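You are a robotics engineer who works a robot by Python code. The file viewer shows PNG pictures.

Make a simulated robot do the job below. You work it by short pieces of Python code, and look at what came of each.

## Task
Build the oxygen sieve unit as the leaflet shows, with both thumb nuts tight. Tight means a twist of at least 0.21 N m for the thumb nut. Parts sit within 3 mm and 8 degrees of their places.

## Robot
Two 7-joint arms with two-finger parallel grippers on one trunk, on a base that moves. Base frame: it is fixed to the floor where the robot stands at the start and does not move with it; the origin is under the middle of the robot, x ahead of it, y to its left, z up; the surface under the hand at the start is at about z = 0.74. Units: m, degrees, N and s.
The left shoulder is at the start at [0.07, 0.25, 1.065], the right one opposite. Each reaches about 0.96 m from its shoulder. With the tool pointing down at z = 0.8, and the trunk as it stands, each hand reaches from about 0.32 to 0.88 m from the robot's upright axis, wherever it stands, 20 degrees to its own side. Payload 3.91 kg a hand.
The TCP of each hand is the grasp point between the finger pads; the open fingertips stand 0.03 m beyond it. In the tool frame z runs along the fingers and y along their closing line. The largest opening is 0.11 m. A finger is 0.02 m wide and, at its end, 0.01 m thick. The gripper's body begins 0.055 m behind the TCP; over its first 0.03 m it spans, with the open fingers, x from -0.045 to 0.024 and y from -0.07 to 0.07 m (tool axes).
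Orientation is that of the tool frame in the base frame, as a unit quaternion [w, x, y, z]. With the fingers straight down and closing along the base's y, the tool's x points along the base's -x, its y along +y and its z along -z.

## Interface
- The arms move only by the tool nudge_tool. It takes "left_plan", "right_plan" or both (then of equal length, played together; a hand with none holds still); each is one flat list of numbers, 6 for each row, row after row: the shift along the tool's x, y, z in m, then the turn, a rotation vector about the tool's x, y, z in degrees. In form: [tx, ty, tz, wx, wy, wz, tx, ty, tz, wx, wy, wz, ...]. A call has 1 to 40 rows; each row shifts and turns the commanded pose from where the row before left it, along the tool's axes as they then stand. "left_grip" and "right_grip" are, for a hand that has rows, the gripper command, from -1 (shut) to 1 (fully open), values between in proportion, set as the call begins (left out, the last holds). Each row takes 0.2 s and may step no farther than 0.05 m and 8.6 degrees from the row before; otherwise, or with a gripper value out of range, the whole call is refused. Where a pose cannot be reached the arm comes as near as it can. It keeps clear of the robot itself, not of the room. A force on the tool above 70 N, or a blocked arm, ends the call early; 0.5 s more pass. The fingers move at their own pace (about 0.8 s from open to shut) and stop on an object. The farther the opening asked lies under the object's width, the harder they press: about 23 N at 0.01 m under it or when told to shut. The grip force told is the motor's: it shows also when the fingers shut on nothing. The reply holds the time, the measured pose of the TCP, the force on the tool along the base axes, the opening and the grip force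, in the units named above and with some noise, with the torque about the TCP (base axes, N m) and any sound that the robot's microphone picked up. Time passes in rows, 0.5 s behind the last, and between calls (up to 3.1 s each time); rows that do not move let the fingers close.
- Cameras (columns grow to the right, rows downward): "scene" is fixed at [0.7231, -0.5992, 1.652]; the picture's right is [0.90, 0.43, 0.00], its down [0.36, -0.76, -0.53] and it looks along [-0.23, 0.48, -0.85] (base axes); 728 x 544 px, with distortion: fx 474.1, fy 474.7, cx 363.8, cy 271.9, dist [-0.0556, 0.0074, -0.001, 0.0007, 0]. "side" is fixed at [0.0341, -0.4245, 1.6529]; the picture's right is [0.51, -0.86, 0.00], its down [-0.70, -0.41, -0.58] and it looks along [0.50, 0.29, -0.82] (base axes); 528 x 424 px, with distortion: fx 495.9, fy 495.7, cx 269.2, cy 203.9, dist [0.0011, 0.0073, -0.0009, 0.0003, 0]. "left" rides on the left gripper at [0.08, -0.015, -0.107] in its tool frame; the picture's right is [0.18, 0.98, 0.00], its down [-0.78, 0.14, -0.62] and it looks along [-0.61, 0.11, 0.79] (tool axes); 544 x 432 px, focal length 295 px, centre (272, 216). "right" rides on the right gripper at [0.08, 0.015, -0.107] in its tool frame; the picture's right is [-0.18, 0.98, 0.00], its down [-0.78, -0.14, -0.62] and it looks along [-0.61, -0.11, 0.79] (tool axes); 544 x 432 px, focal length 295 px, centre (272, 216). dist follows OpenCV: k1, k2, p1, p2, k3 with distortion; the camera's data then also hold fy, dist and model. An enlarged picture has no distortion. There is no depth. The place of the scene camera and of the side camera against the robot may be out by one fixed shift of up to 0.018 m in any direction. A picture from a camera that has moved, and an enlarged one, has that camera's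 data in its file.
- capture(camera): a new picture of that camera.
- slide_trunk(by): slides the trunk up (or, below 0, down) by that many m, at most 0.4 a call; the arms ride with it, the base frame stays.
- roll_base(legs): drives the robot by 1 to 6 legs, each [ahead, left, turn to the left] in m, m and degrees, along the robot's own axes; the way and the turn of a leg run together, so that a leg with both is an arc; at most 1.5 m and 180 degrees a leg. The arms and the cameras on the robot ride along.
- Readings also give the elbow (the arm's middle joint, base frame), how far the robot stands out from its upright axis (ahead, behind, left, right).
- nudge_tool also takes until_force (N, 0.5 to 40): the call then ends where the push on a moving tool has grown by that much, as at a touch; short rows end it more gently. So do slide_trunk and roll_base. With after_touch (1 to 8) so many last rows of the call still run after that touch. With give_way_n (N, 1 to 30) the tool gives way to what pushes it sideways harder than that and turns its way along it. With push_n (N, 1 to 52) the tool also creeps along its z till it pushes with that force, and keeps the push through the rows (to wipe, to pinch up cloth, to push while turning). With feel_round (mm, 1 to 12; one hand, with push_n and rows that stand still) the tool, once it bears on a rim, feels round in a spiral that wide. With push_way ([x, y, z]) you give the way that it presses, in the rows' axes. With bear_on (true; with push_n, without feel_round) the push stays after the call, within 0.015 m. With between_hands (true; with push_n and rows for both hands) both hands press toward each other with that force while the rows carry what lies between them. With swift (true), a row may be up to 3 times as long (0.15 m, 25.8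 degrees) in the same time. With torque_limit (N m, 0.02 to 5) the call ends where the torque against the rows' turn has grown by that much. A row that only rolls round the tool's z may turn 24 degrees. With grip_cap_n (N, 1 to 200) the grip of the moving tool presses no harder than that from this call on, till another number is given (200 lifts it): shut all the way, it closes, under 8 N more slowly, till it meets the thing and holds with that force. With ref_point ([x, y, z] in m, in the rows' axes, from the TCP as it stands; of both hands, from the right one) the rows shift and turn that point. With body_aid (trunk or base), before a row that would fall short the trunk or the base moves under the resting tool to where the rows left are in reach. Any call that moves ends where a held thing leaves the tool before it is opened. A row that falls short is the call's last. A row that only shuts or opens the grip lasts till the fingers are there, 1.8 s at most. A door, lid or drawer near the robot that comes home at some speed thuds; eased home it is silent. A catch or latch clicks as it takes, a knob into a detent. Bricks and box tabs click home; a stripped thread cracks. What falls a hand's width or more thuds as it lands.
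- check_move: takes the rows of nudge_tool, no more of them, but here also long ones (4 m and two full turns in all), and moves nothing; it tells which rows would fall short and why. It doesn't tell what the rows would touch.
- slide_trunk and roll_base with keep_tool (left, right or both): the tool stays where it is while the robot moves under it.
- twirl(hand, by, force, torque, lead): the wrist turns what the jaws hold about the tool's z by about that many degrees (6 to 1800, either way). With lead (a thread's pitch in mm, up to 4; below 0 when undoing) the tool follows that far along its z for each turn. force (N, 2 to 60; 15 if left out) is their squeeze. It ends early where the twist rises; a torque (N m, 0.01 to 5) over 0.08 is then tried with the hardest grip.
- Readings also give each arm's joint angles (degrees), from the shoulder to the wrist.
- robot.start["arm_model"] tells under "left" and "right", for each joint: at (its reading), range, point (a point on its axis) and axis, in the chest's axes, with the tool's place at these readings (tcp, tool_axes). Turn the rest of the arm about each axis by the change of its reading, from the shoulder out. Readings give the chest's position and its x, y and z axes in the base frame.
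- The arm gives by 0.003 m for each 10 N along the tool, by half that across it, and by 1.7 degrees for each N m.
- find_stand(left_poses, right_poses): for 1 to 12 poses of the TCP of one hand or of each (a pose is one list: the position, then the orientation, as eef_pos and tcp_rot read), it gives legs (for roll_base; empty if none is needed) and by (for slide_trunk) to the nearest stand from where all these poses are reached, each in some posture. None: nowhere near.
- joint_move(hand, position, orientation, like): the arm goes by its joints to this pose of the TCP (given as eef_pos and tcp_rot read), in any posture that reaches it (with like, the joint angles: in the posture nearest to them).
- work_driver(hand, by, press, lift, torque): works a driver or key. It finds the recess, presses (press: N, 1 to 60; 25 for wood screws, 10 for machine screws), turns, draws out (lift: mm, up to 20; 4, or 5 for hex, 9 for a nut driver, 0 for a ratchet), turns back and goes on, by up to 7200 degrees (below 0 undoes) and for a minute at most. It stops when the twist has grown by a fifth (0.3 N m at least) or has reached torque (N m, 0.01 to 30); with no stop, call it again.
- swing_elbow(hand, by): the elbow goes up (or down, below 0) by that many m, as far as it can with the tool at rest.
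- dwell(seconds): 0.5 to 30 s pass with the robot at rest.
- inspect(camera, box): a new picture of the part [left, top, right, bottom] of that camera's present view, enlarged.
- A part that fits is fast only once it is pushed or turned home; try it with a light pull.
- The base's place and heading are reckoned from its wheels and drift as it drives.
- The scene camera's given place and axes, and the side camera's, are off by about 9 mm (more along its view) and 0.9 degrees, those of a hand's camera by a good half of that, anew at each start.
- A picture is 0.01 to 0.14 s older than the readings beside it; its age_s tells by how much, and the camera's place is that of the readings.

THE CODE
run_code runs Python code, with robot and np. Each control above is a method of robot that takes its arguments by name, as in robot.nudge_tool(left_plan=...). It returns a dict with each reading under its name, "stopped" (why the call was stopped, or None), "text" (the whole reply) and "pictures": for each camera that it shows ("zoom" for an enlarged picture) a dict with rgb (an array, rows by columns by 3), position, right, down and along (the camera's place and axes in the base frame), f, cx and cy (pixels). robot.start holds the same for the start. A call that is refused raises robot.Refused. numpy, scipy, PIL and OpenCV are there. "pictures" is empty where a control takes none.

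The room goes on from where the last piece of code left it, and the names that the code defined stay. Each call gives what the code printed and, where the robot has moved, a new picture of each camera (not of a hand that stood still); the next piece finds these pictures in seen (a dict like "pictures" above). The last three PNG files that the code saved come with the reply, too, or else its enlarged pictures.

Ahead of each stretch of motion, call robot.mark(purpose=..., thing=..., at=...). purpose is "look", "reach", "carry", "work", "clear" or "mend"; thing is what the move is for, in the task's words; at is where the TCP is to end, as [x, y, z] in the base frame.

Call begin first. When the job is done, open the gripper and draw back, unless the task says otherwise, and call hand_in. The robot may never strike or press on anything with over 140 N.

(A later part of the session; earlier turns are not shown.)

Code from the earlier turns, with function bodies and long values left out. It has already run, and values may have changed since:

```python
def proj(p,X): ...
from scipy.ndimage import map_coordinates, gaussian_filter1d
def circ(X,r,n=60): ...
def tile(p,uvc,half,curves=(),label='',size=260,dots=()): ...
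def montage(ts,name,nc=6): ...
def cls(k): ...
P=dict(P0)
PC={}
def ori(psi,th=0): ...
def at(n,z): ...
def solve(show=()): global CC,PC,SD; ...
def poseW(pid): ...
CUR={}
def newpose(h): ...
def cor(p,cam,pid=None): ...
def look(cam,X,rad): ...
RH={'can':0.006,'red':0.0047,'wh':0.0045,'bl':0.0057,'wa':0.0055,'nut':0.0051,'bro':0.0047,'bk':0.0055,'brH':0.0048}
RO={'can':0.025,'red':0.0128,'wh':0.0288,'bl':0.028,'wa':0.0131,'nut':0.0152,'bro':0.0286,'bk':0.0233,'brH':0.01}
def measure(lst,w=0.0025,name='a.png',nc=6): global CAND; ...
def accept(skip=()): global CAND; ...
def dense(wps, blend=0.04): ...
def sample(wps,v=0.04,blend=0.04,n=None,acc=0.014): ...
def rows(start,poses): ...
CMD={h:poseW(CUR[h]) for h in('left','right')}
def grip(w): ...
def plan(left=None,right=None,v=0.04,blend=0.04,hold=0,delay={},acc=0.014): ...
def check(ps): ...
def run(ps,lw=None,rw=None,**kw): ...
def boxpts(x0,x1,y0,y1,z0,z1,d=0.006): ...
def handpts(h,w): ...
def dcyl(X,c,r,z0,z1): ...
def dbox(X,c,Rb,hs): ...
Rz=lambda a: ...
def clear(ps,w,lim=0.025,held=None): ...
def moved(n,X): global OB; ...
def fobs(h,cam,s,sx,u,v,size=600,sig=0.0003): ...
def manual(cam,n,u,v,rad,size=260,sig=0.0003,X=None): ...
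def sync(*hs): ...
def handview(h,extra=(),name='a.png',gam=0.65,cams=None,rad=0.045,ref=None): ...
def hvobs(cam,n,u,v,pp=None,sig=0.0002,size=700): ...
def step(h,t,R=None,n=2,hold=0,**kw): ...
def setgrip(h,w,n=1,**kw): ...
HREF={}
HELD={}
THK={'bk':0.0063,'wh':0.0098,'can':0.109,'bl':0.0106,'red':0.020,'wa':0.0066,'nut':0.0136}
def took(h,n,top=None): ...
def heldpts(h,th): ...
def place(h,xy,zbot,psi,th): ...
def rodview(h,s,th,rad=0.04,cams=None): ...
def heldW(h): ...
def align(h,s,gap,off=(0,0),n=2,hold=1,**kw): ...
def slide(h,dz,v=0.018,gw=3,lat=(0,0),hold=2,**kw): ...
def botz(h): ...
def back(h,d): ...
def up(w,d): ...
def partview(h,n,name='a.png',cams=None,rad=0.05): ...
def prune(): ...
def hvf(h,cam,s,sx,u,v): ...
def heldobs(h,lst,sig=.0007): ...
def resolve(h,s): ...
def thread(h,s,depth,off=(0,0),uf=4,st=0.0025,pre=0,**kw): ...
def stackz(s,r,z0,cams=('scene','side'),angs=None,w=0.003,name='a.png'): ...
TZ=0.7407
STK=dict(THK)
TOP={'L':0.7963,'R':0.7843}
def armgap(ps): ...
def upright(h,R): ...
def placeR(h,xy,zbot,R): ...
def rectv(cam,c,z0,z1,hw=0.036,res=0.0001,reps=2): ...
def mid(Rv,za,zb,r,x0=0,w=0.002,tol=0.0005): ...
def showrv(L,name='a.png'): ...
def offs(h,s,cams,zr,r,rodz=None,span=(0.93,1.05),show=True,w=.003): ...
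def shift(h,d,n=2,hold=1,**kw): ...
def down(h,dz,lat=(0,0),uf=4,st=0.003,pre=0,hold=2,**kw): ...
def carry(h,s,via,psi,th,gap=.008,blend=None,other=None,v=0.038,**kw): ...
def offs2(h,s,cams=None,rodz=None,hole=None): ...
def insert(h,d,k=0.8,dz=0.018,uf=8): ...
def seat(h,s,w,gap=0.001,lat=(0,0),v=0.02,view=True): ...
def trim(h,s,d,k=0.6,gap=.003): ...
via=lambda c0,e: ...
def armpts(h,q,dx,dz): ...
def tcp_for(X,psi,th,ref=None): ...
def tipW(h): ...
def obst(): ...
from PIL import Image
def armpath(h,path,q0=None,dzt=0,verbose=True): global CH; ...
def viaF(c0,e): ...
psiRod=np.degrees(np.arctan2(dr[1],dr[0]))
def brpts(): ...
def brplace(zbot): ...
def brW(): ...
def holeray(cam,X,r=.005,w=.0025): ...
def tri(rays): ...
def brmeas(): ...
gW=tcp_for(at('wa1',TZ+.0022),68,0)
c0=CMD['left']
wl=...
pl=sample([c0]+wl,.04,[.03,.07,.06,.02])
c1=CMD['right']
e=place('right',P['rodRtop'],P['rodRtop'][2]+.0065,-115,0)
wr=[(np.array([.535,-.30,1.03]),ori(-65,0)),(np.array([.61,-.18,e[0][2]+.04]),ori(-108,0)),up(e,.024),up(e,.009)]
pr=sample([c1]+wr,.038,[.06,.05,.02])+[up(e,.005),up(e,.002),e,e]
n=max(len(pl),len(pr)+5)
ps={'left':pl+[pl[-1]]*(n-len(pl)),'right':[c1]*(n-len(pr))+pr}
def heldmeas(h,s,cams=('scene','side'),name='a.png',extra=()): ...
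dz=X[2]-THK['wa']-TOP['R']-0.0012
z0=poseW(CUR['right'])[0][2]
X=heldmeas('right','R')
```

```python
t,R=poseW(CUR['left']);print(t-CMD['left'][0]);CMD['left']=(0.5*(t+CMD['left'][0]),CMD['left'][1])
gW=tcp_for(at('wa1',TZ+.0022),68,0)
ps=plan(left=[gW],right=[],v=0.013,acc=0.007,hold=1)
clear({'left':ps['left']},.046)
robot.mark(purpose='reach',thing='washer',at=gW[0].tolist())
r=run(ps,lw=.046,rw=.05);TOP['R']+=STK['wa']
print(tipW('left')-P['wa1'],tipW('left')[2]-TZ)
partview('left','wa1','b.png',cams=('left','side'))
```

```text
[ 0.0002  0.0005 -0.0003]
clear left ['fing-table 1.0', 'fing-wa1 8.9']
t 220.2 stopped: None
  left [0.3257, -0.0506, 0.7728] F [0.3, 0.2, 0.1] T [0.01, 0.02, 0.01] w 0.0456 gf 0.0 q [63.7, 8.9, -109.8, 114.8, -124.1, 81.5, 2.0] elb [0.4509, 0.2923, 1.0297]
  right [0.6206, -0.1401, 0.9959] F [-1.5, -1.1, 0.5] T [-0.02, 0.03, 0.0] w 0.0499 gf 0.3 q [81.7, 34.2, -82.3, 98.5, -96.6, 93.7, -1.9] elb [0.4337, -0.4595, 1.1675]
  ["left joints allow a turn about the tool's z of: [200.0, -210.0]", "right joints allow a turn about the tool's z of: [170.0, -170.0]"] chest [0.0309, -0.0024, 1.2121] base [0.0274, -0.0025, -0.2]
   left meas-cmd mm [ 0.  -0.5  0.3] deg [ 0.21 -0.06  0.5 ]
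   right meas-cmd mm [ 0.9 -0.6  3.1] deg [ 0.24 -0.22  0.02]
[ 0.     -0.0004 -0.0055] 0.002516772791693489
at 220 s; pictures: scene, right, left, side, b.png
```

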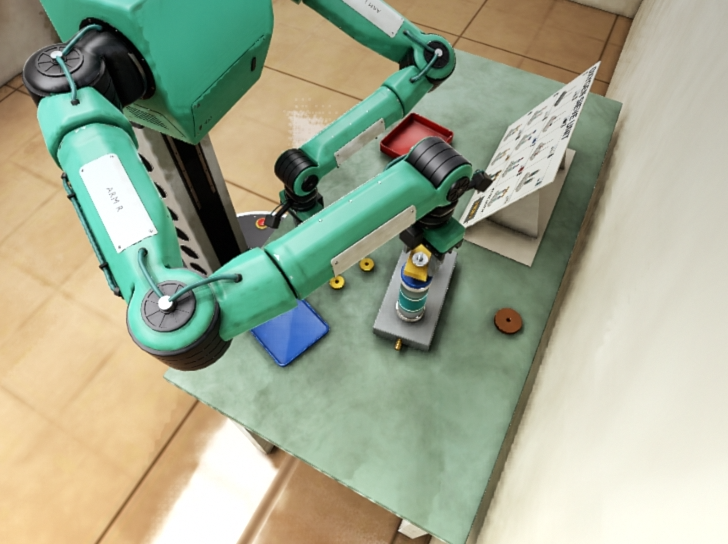

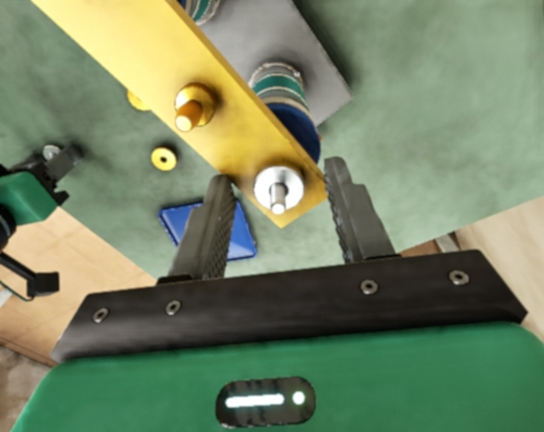

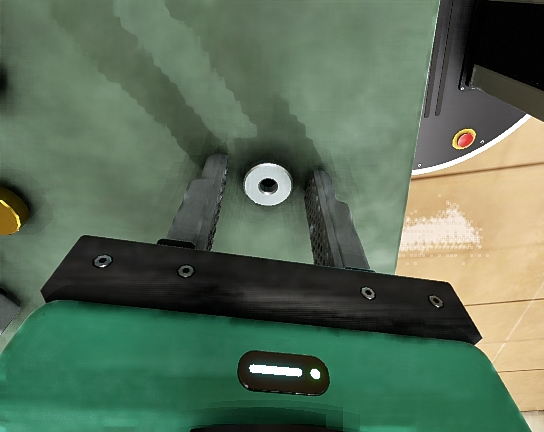

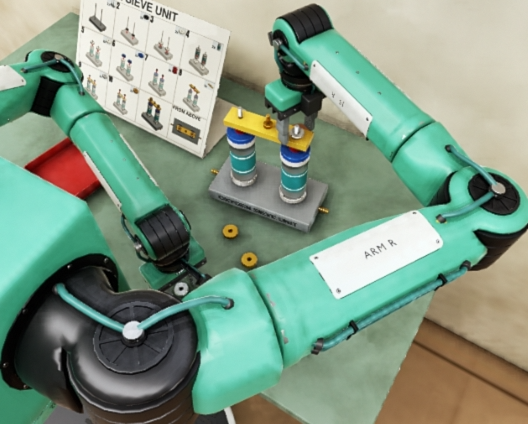

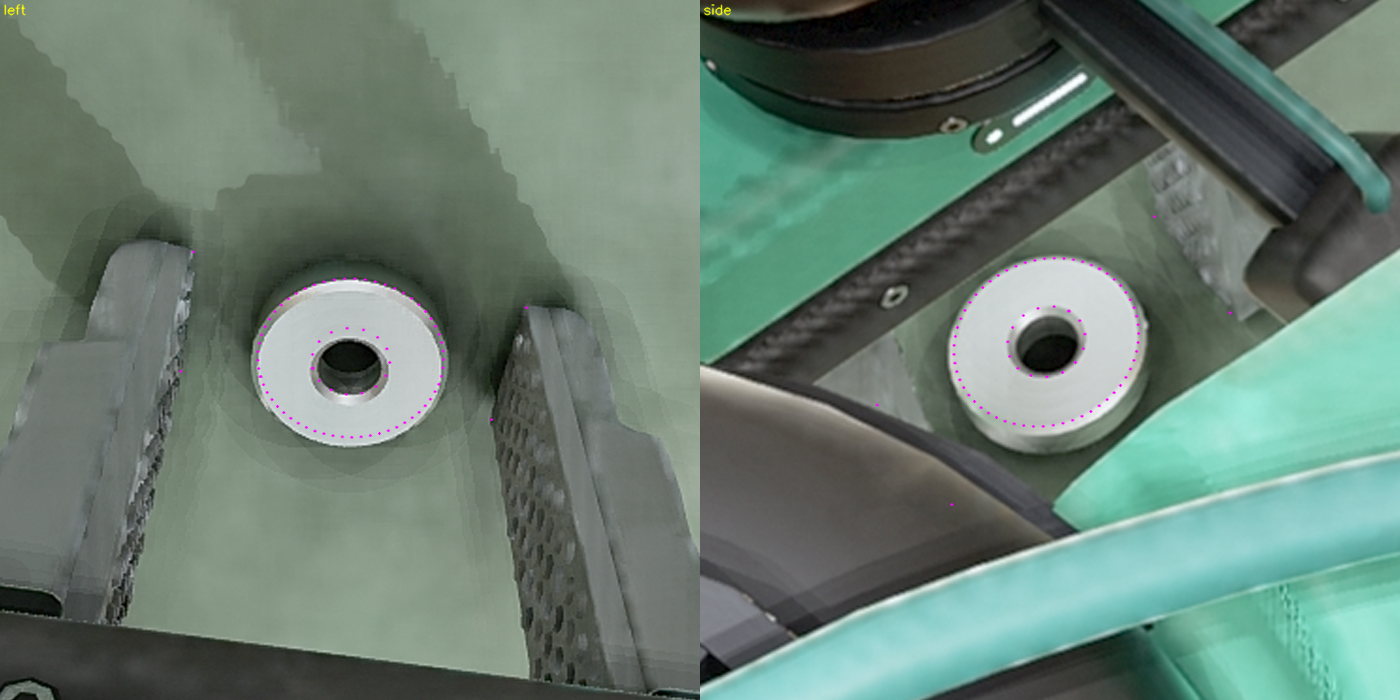

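```python
hvobs('left','wa1',349,369);prune();solve(['wa1'])
r=setgrip('left',0.014)
took('left','wa1')
handview('left',[circ(heldW('left'),RO['wa']),circ(heldW('left'),RH['wa'],16)],ref=HREF['left'],cams=('left',))
measure([('side','nut1'),('side','nut2'),('scene','nut1'),('scene','nut2')],name='b.png')
```

```text
cost 94.7 n 211 rms mm 0.132
wa1 [ 0.3241 -0.0474  0.7487] [0.5 0.5 0.3]
t 221.4 stopped: None
  left [0.3254, -0.0507, 0.773] F [0.3, -0.4, 0.0] T [0.0, -0.01, -0.03] w 0.0268 gf 23.2 q [63.7, 8.9, -109.8, 114.8, -124.1, 81.5, 2.0] elb [0.4526, 0.2909, 1.0309]
  ["left joints allow a turn about the tool's z of: [200.0, -210.0]"] chest [0.0308, -0.0024, 1.2122] base [0.0274, -0.0025, -0.2]
   left meas-cmd mm [-0.3 -0.8  0.4] deg [ 0.22 -0.01  0.51]
held top in tool [-0.0008  0.      0.0234]
0 side nut1 d [ 0.09 -0.03] rh 5.14 0.05 ro 15.31 0.11 o-h [-0.11 -0.08]
1 side nut2 d [0.07 0.07] rh 5.13 0.06 ro 15.26 0.13 o-h [-0.06 -0.09]
2 scene nut1 d [-0.09  0.09] rh 5.15 0.04 ro 15.23 0.12 o-h [ 0.04 -0.04]
3 scene nut2 d [0.09 0.03] rh 5.15 0.05 ro 15.18 0.16 o-h [ 0.14 -0.06]
at 221 s; pictures: scene, left, side, a.png, b.png
```

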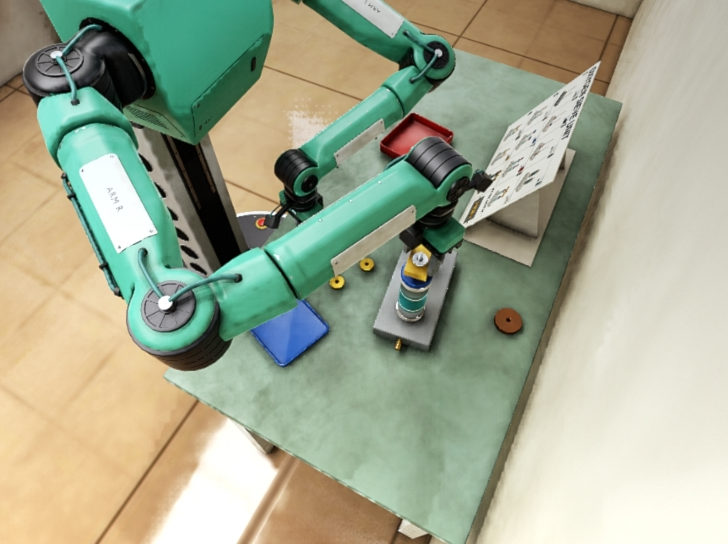

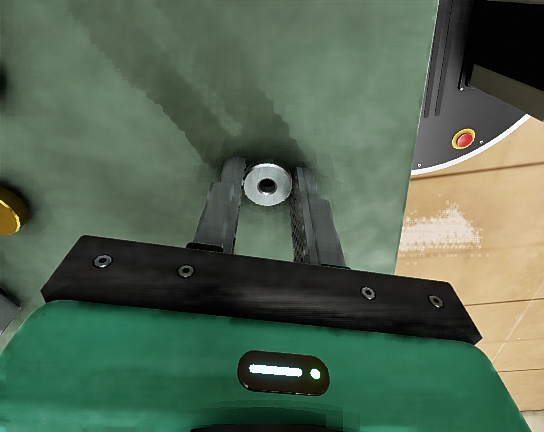

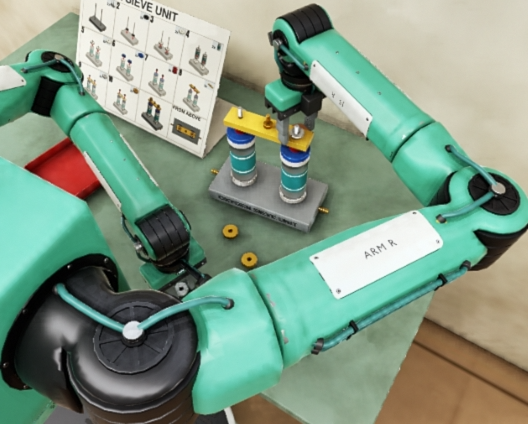

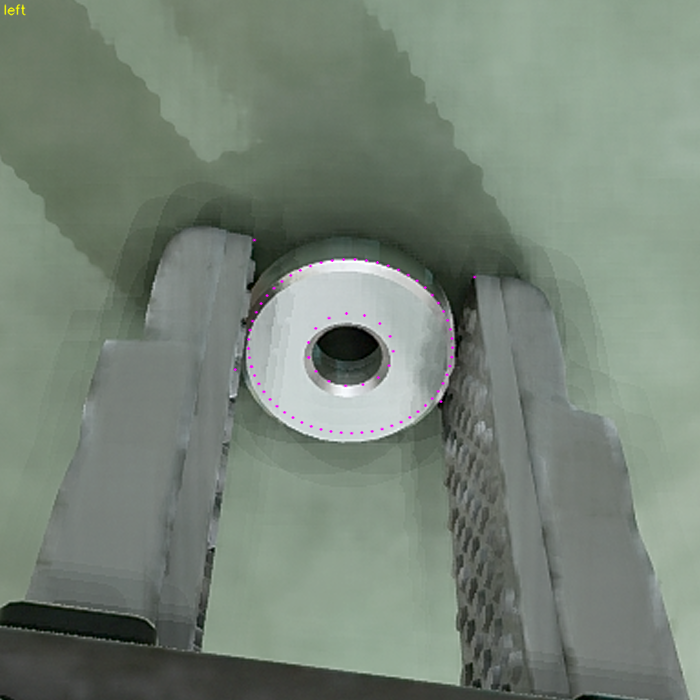

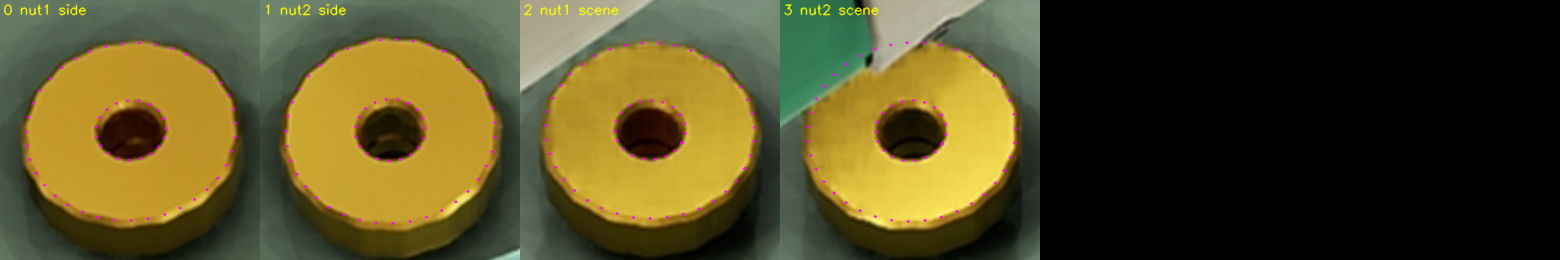

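```python
accept();heldobs('left',[('left',348,360)],sig=.001);prune();solve(['Hwa1','nut1','nut2']);HREF['left']=P['Hwa1'].copy()
c0=CMD['left'];e=place('left',P['rodLtop'],P['rodLtop'][2]+.006,68,0)
wl=[(c0[0]+[.005,.01,.09],c0[1]),(np.array([.42,.10,.98]),c0[1]),(np.array([.57,.04,e[0][2]+.04]),c0[1]),up(e,.024),up(e,.009)]
pl=sample([c0]+wl,.038,[.05,.08,.05,.02])+[up(e,.005),up(e,.002),e,e]
t,R=poseW(CUR['right']);CMD['right']=(t,CMD['right'][1])
c1=CMD['right'];gN=tcp_for(at('nut2',TZ+.003),-115,0)
wr=[(c1[0]+[0,0,.06],c1[1]),(np.array([.53,-.25,1.03]),c1[1]),(np.array([.46,-.20,.88]),c1[1]),up(gN,.06),up(gN,.03)]
pr=sample([c1]+wr,.036,[.025,.07,.05,.02])
print(len(pl),len(pr))
n=max(len(pl),len(pr))
ps={'left':pl+[pl[-1]]*(n-len(pl)),'right':pr+[pr[-1]]*(n-len(pr))}
clear({'left':ps['left']},.027,lim=.035,held=heldpts('left',0));clear({'right':ps['right']},.05,lim=.035);armgap(ps);c=check(ps)
armpath('left',pl[::4]);print();armpath('right',pr[::4]+[gN]);
```

```text
cost 95.7 n 216 rms mm 0.131
Hwa1 [-0.0018 -0.      0.0228] [0.6 0.2 0.8]
nut1 [ 0.4838 -0.0633  0.7554] [0.5 0.5 0.3]
nut2 [ 0.4446 -0.1333  0.7554] [0.5 0.5 0.3]
22 17
clear left ['fing-table 1.0', 'fing-rodL 11.5', 'fing-stackL 32.4', 'fing-bridge 32.1', 'held-table 0.4', 'held-rodL 11.8', 'held-stackL 31.8', 'held-bridge 31.5']
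clear right ['fing-table 31.8', 'fing-nut2 19.2', 'fing-rodR 20.0', 'fing-stackR 9.8', 'fing-bridge 1.4']
hands apart 0.09
rows [22, 22] every row is in reach
(array([ 0.325, -0.046,  0.781]), array([  65.,    9., -109.,  116., -123.,   82.,    1.]), np.float64(0.0), array([0.453, 0.295, 1.035]), array([ 0.325, -0.046,  0.971]), {'leaflet': 0.302, 'rodL': 0.253, 'rodR': 0.304, 'stackL': 0.235, 'wall': 0.447})
(array([0.354, 0.001, 0.895]), array([  75.,   18., -100.,  127., -110.,   87.,   -1.]), np.float64(0.0), array([0.47 , 0.352, 1.109]), array([0.354, 0.001, 1.085]), {'leaflet': 0.325, 'rodL': 0.263, 'rodR': 0.31, 'stackL': 0.264, 'wall': 0.43})
(array([0.431, 0.081, 0.98 ]), array([ 84.,  33., -91., 128., -97.,  90., -17.]), np.float64(0.0), array([0.44 , 0.451, 1.174]), array([0.431, 0.081, 1.17 ]), {'leaflet': 0.383, 'rodL': 0.27, 'rodR': 0.338, 'stackL': 0.281, 'wall': 0.46})
(array([0.547, 0.048, 1.054]), array([ 90.,  26., -85., 106., -89.,  95., -32.]), np.float64(0.0), array([0.464, 0.408, 1.214]), array([0.547, 0.048, 1.244]), {'leaflet': 0.336, 'rodL': 0.269, 'rodR': 0.321, 'stackL': 0.29, 'wall': 0.353})
(array([ 0.606, -0.027,  1.042]), array([ 90.,  14., -87.,  89., -91.,  93., -37.]), np.float64(0.0), array([0.49 , 0.325, 1.211]), array([ 0.606, -0.027,  1.232]), {'leaflet': 0.303, 'rodL': 0.241, 'rodR': 0.266, 'stackL': 0.266, 'wall': 0.294})
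(array([ 0.606, -0.027,  1.028]), array([ 88.,  14., -87.,  89., -92.,  92., -37.]), np.float64(0.0), array([0.49 , 0.325, 1.203]), array([ 0.606, -0.027,  1.218]), {'leaflet': 0.293, 'rodL': 0.226, 'rodR': 0.252, 'stackL': 0.252, 'wall': 0.294})

(array([ 0.62 , -0.14 ,  1.006]), array([ 82.,  34., -82.,  98., -96.,  94.,  -2.]), np.float64(0.0), array([ 0.436, -0.46 ,  1.169]), array([ 0.62 , -0.14 ,  1.196]), {'leaflet': 0.348, 'rodL': 0.234, 'rodR': 0.204, 'stackL': 0.252, 'wall': 0.28})
(array([ 0.573, -0.198,  1.043]), array([ 84.,  45., -80., 109., -92.,  97.,  -1.]), np.float64(0.0), array([ 0.394, -0.519,  1.186]), array([ 0.573, -0.198,  1.233]), {'leaflet': 0.43, 'rodL': 0.297, 'rodR': 0.252, 'stackL': 0.313, 'wall': 0.327})
(array([ 0.502, -0.23 ,  0.97 ]), array([ 77.,  54., -83., 122., -99.,  91.,   2.]), np.float64(0.0), array([ 0.341, -0.564,  1.158]), array([ 0.502, -0.23 ,  1.16 ]), {'leaflet': 0.459, 'rodL': 0.282, 'rodR': 0.221, 'stackL': 0.291, 'wall': 0.398})
(array([ 0.454, -0.172,  0.86 ]), array([  66.,   47.,  -90.,  124., -114.,   85.,   13.]), np.float64(0.0), array([ 0.361, -0.528,  1.094]), array([ 0.454, -0.172,  1.05 ]), {'leaflet': 0.411, 'rodL': 0.217, 'rodR': 0.175, 'stackL': 0.216, 'wall': 0.446})
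(array([ 0.445, -0.133,  0.803]), array([  61.,   40.,  -94.,  119., -121.,   82.,   17.]), np.float64(0.0), array([ 0.376, -0.492,  1.055]), array([ 0.445, -0.133,  0.993]), {'leaflet': 0.37, 'rodL': 0.191, 'rodR': 0.17, 'stackL': 0.177, 'wall': 0.455})
(array([ 0.445, -0.133,  0.773]), array([  59.,   39.,  -95.,  116., -123.,   79.,   16.]), np.float64(0.0), array([ 0.372, -0.488,  1.042]), array([ 0.445, -0.133,  0.963]), {'leaflet': 0.359, 'rodL': 0.191, 'rodR': 0.17, 'stackL': 0.168, 'wall': 0.455})
at 221 s; pictures: scene, side
```

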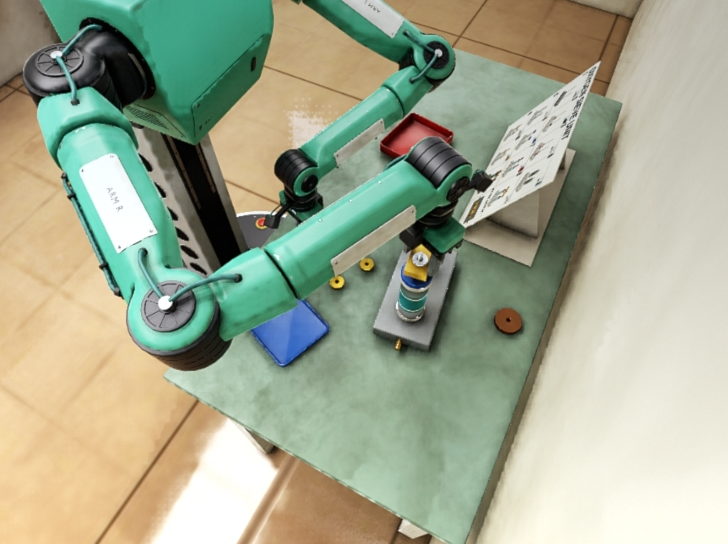

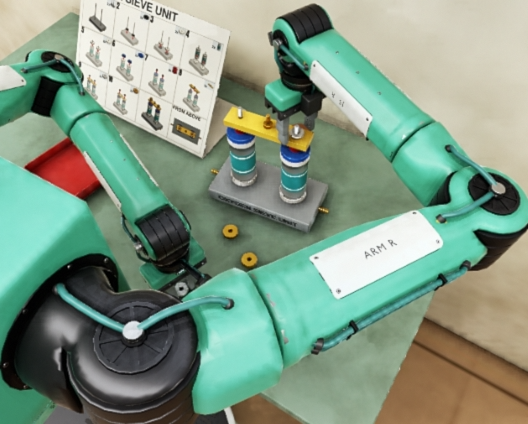

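```python
robot.mark(purpose='carry',thing='washer',at=place('left',P['rodLtop'],TOP['L'],68,0)[0].tolist())
r=run(ps)
X=heldmeas('left','L')
partview('right','nut2','b.png',cams=('right','scene'))
```

```text
t 226.0 stopped: None
  left [0.6067, -0.0274, 1.0267] F [-0.9, 0.2, 0.2] T [0.03, 0.0, 0.03] w 0.0268 gf 23.0 q [89.5, 14.5, -88.3, 89.7, -90.8, 91.4, -36.0] elb [0.489, 0.3254, 1.2106]
  right [0.4461, -0.1333, 0.8028] F [0.2, -0.3, -0.1] T [0.03, -0.03, 0.0] w 0.0499 gf 0.0 q [60.8, 39.6, -93.4, 119.0, -120.9, 82.0, 16.7] elb [0.3712, -0.4929, 1.0535]
  ["left joints allow a turn about the tool's z of: [130.0, -210.0]", "right joints allow a turn about the tool's z of: [190.0, -210.0]"] chest [0.0311, -0.0024, 1.2126] base [0.0274, -0.0025, -0.2]
   left meas-cmd mm [-1.8  1.7 -0.1] deg [-0.02 -0.02  0.58]
   right meas-cmd mm [-0.5  0.6  0.3] deg [ 0.24 -0.1   0.02]
[(np.float64(5.7), 0.08), (np.float64(5.51), 0.09)]
tri-rod [-0.4025  1.0605 13.1123] res [0.08 0.08] pred-rod [-1.8269  1.652  13.6719] gap 5.31228322083932
at 226 s; pictures: scene, right, left, side, a.png, b.png
```

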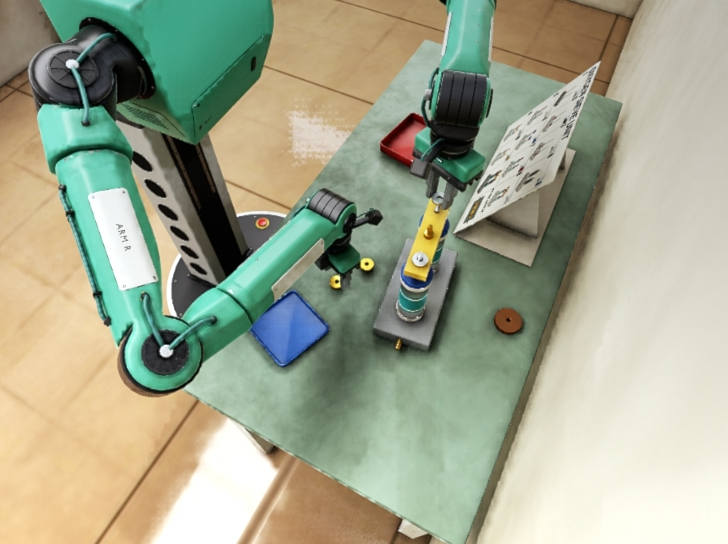

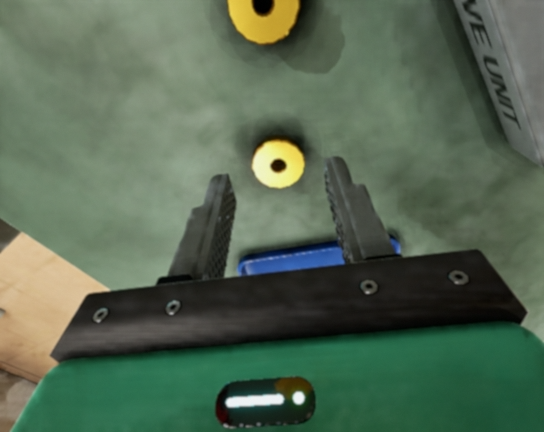

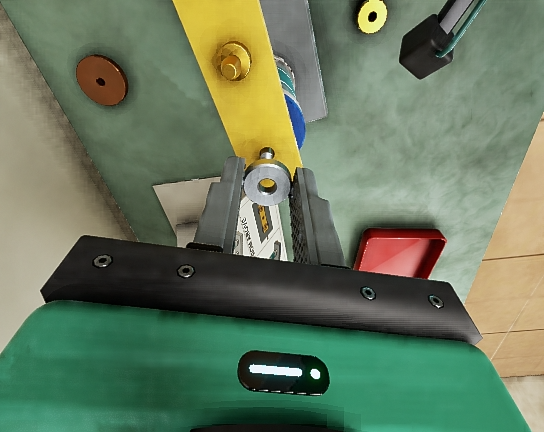

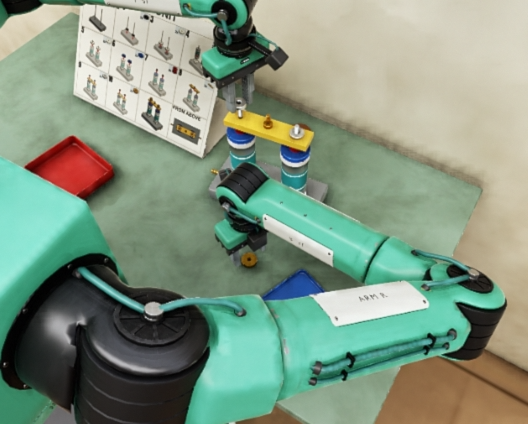

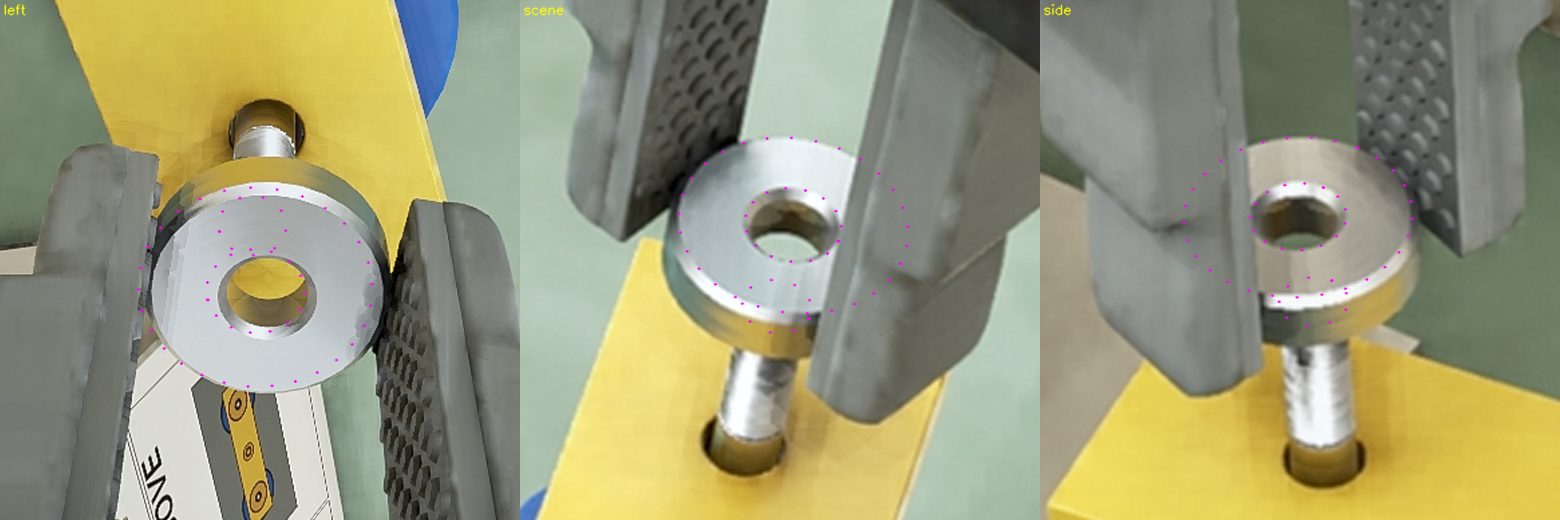

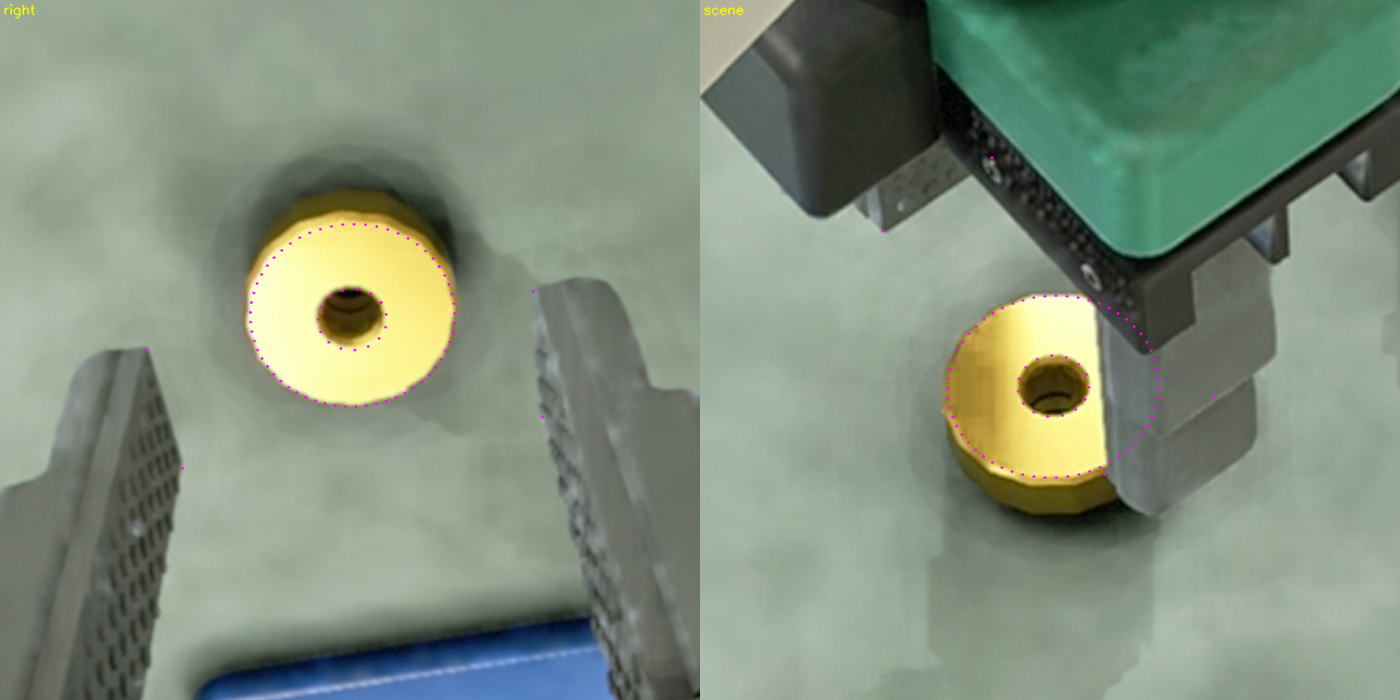

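```python
hvobs('right','nut2',351,317);prune();solve(['nut2'])
dz=X[2]-THK['wa']-TOP['L']-0.0012
z0=poseW(CUR['left'])[0][2]
r=down('left',dz,lat=(.0004,-.001),pre=1,uf=6,st=0.0045,give_way_n=2,hold=1)
print('sank',z0-poseW(CUR['left'])[0][2],'of',dz,'gap',botz('left')-TOP['L'])
X=heldmeas('left','L')
```

```text
cost 95.8 n 217 rms mm 0.131
nut2 [ 0.4446 -0.1332  0.7554] [0.5 0.5 0.3]
t 228.0 stopped: None
  left [0.6067, -0.0281, 0.9976] F [0.0, -0.3, 0.4] T [-0.02, 0.0, -0.03] w 0.0268 gf 22.8 q [87.3, 14.3, -89.8, 89.4, -92.9, 89.3, -36.1] elb [0.4881, 0.3264, 1.1922]
  ["left joints allow a turn about the tool's z of: [130.0, -210.0]"] chest [0.0311, -0.0023, 1.2126] base [0.0274, -0.0025, -0.2]
   left meas-cmd mm [-0.4  0.8 -0.1] deg [ 0.01 -0.09  0.46]
sank 0.029840050126296314 of 0.029886149048100587 gap 0.0018141884273384923
[(np.float64(5.58), 0.1), (np.float64(5.54), 0.19)]
tri-rod [ -0.0212   0.4952 -16.3571] res [0.13 0.13] pred-rod [ -0.0147  -0.1717 -16.1544] gap -24.157115705222274
at 228 s; pictures: scene, left, side, a.png
```

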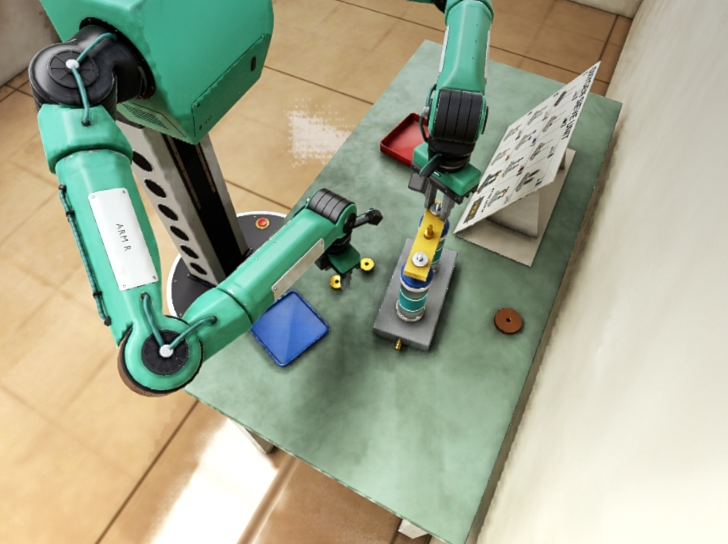

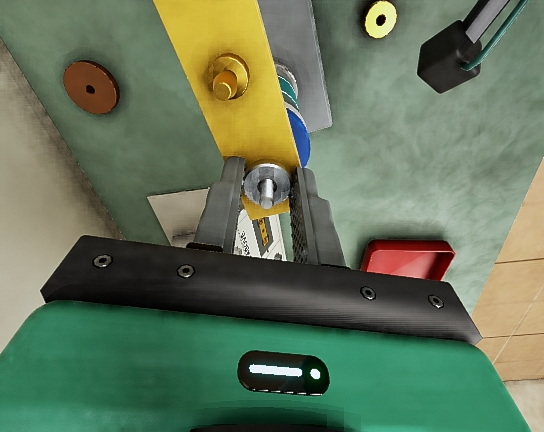

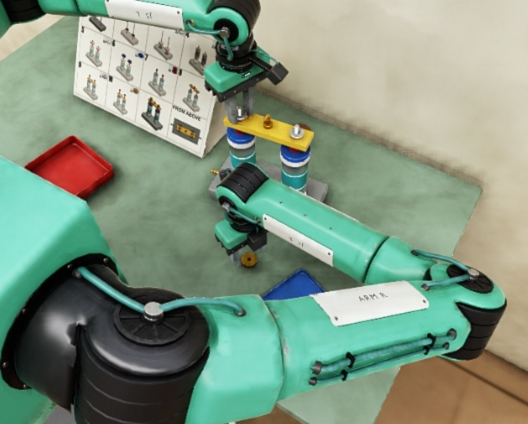

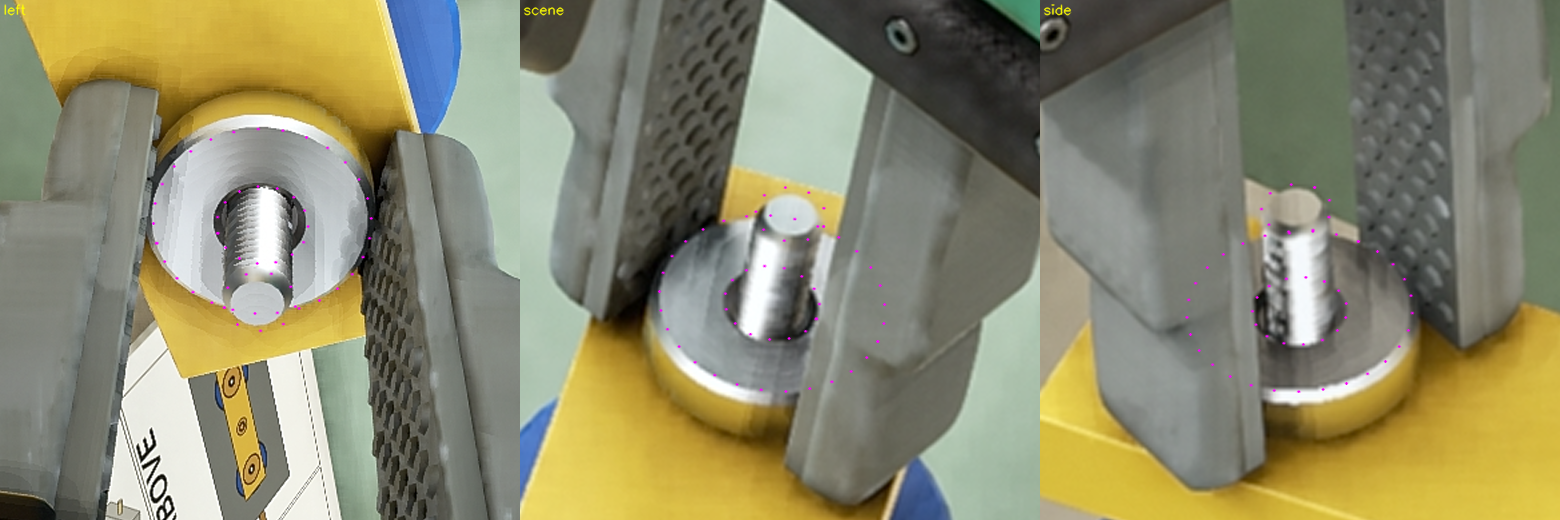

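```python
pid=CUR['right'];t,R=poseW(pid);print(t-CMD['right'][0]);CMD['right']=(0.5*(t+CMD['right'][0]),CMD['right'][1])
gN=tcp_for(at('nut2',TZ+.003),-115,0)
ps=plan(right=[gN],left=[],v=0.013,acc=0.007,hold=1)
clear({'right':ps['right']},.05)
robot.mark(purpose='reach',thing='thumb nut',at=gN[0].tolist())
r=run(ps,lw=.05);TOP['L']+=STK['wa']
print(tipW('right')-P['nut2'],tipW('right')[2]-TZ)
partview('right','nut2','b.png',cams=('right','scene'))
Rv=rectv('left',P['rodLtop'],0.965,1.0,hw=.012,res=.000025)
Image.fromarray(Rv['im']).save('a.png')
m=(Rv['z']>.974)&(Rv['z']<.986)
for a0 in(-.003,-.002,-.001,0,.001,.002,.003):
    j=np.argmin(abs(Rv['a']-a0));sg=Rv['im'][m][:,j-6:j+6].astype(float).mean((1,2));sg=sg-gaussian_filter1d(sg,30)
    ff=np.abs(np.fft.rfft(sg*np.hanning(len(sg)),8192));fr=np.fft.rfftfreq(8192,0.05);k=(fr>.3)&(fr<2.5);print(a0,'pitch',1/fr[k][ff[k].argmax()],ff[k].max())
```

```text
[-0.0006  0.0003  0.0005]
clear right ['fing-table 1.8', 'fing-nut2 8.6']
t 229.4 stopped: None
  left [0.6065, -0.0285, 0.9976] F [-0.2, 0.1, 0.4] T [0.0, 0.0, -0.04] w 0.0497 gf 0.1 q [87.2, 14.2, -89.9, 89.3, -92.9, 89.3, -36.1] elb [0.4883, 0.3226, 1.1944]
  right [0.4458, -0.1345, 0.7718] F [0.2, 0.6, -0.1] T [-0.01, -0.01, -0.01] w 0.0499 gf 0.0 q [58.8, 39.0, -95.5, 115.8, -123.7, 78.8, 15.9] elb [0.3731, -0.4901, 1.0479]
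  ["left joints allow a turn about the tool's z of: [130.0, -210.0]", "right joints allow a turn about the tool's z of: [200.0, -210.0]"] chest [0.0302, -0.0023, 1.2129] base [0.0274, -0.0025, -0.2]
   left meas-cmd mm [-0.7  0.4 -0. ] deg [ 0.06 -0.03  0.46]
   right meas-cmd mm [ 0.3 -0.7 -0.8] deg [ 0.16 -0.23  0.01]
[ 0.0004 -0.0007 -0.0124] 0.0022445285572990636
-0.003 pitch 1.28 465.48717140269065
-0.002 pitch 1.2962025316455696 391.8139544278969
-0.001 pitch 3.330081300813008 62.616883480871024
0 pitch 3.330081300813008 73.29543077845172
0.001 pitch 1.2962025316455696 870.8005524598843
0.002 pitch 1.3044585987261146 2108.5662597078563
0.003 pitch 1.2880503144654087 633.0332280947963
at 229 s; pictures: scene, right, left, side, b.png, a.png
```

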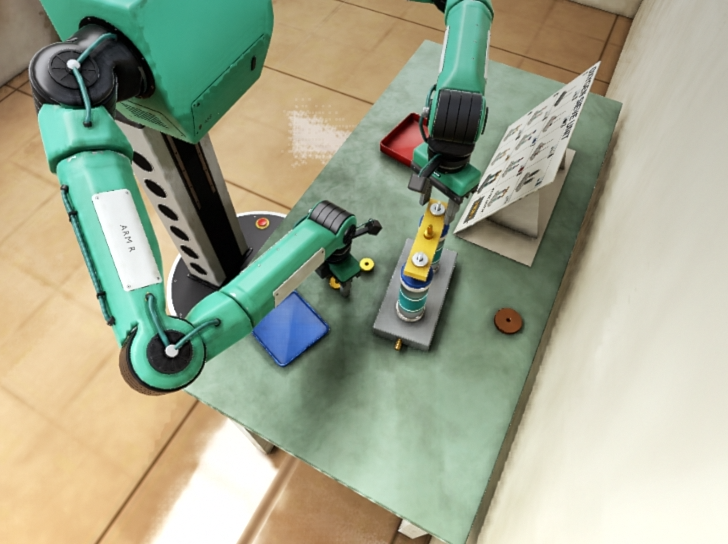

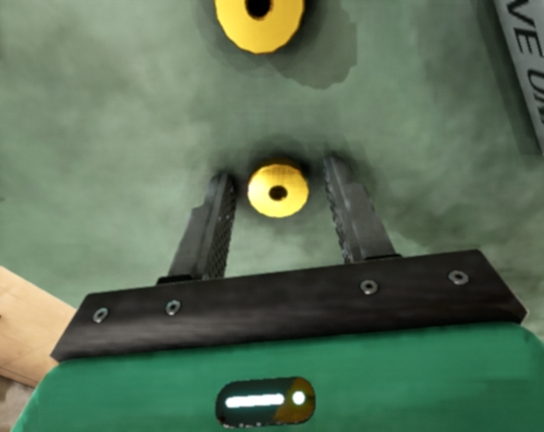

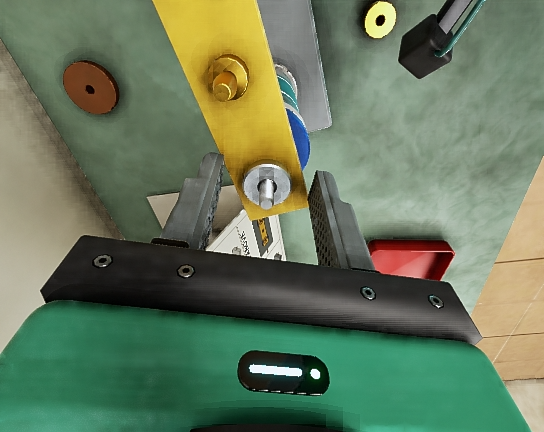

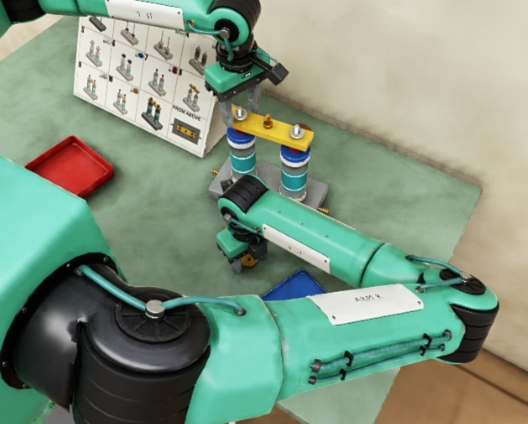

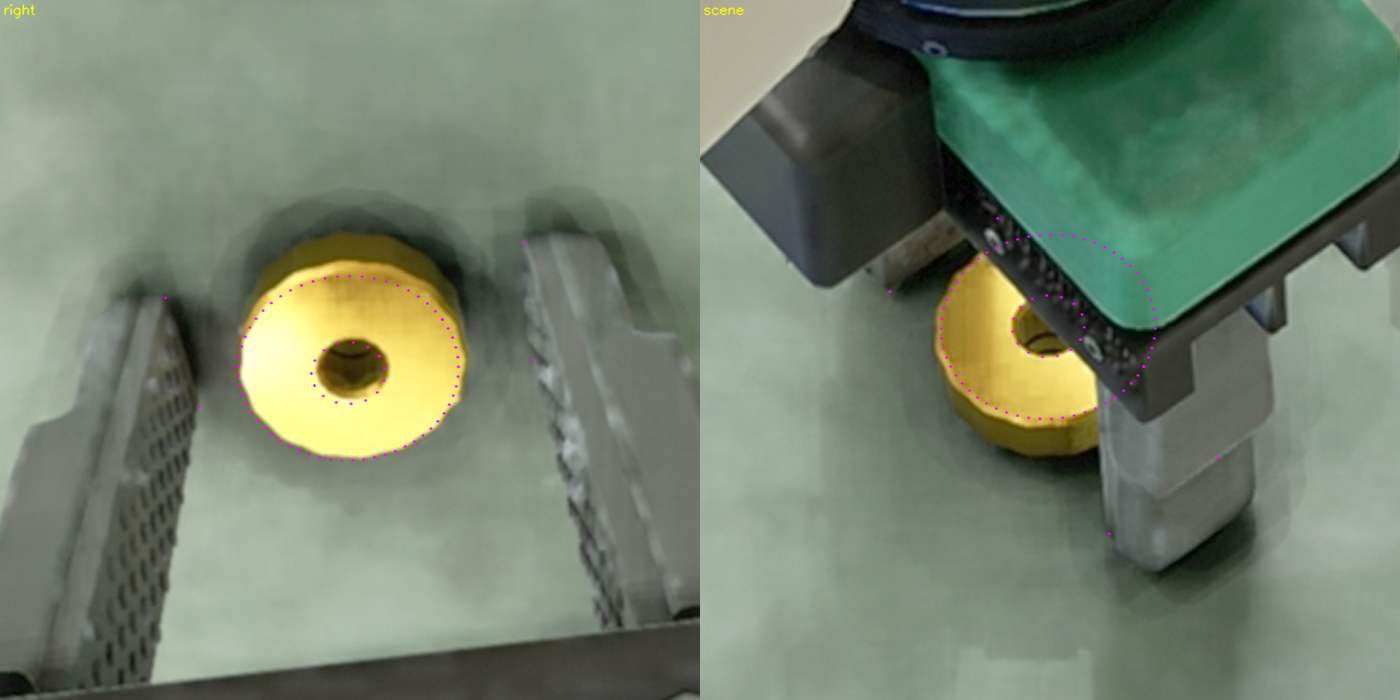

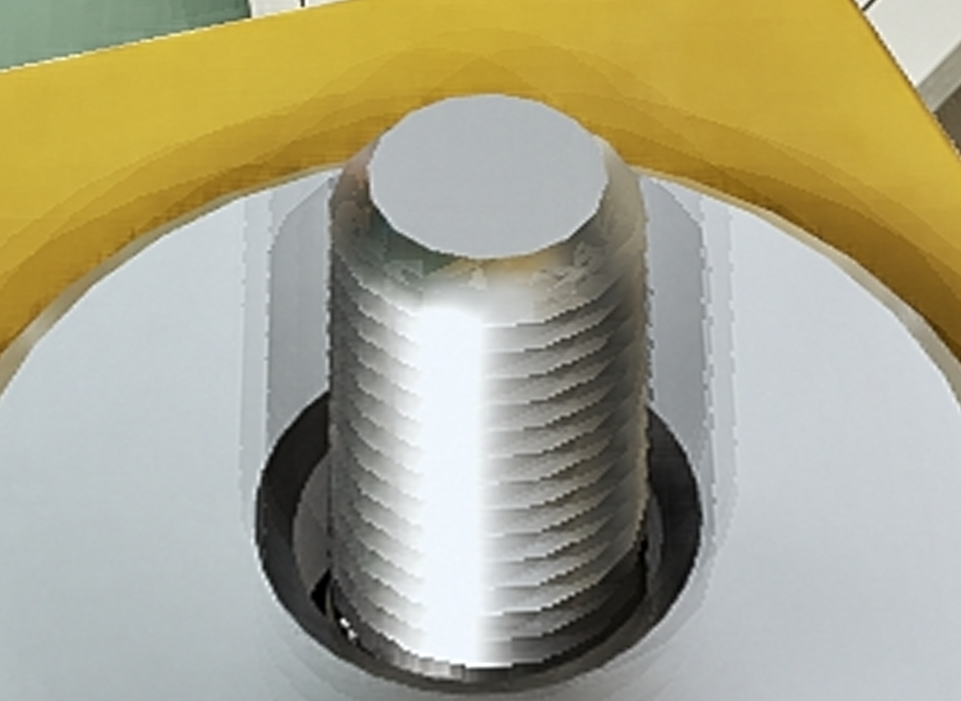

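```python
measure([('right','nut2'),('right','nut1')],name='a.png')
accept(skip=(1,))
hvf('right','scene',1,-1,409,533) if False else None
prune();solve(['nut2'])
t,R=poseW(CUR['right']);print('nut in tool',R.T@(P['nut2']-t)*1e3, 'pc',PC[CUR['right']][:3]*1e3)
partview('right','nut2','b.png',cams=('scene','side'),rad=.035)
```

```text
0 right nut2 d [0.91 0.17] rh 5.11 0.03 ro 15.25 0.09 o-h [-0.02 -0.  ]
1 right nut1 d [ 1.08 -0.08] rh 5.11 0.03 ro 15.20 0.09 o-h [-0.05  0.  ]
cost 96.6 n 218 rms mm 0.131
nut2 [ 0.4446 -0.1332  0.7554] [0.5 0.5 0.3]
nut in tool [ 0.7574 -0.012  16.6123] pc [-0.5787 -0.0055  0.2127]
at 229 s; pictures: a.png, b.png
```

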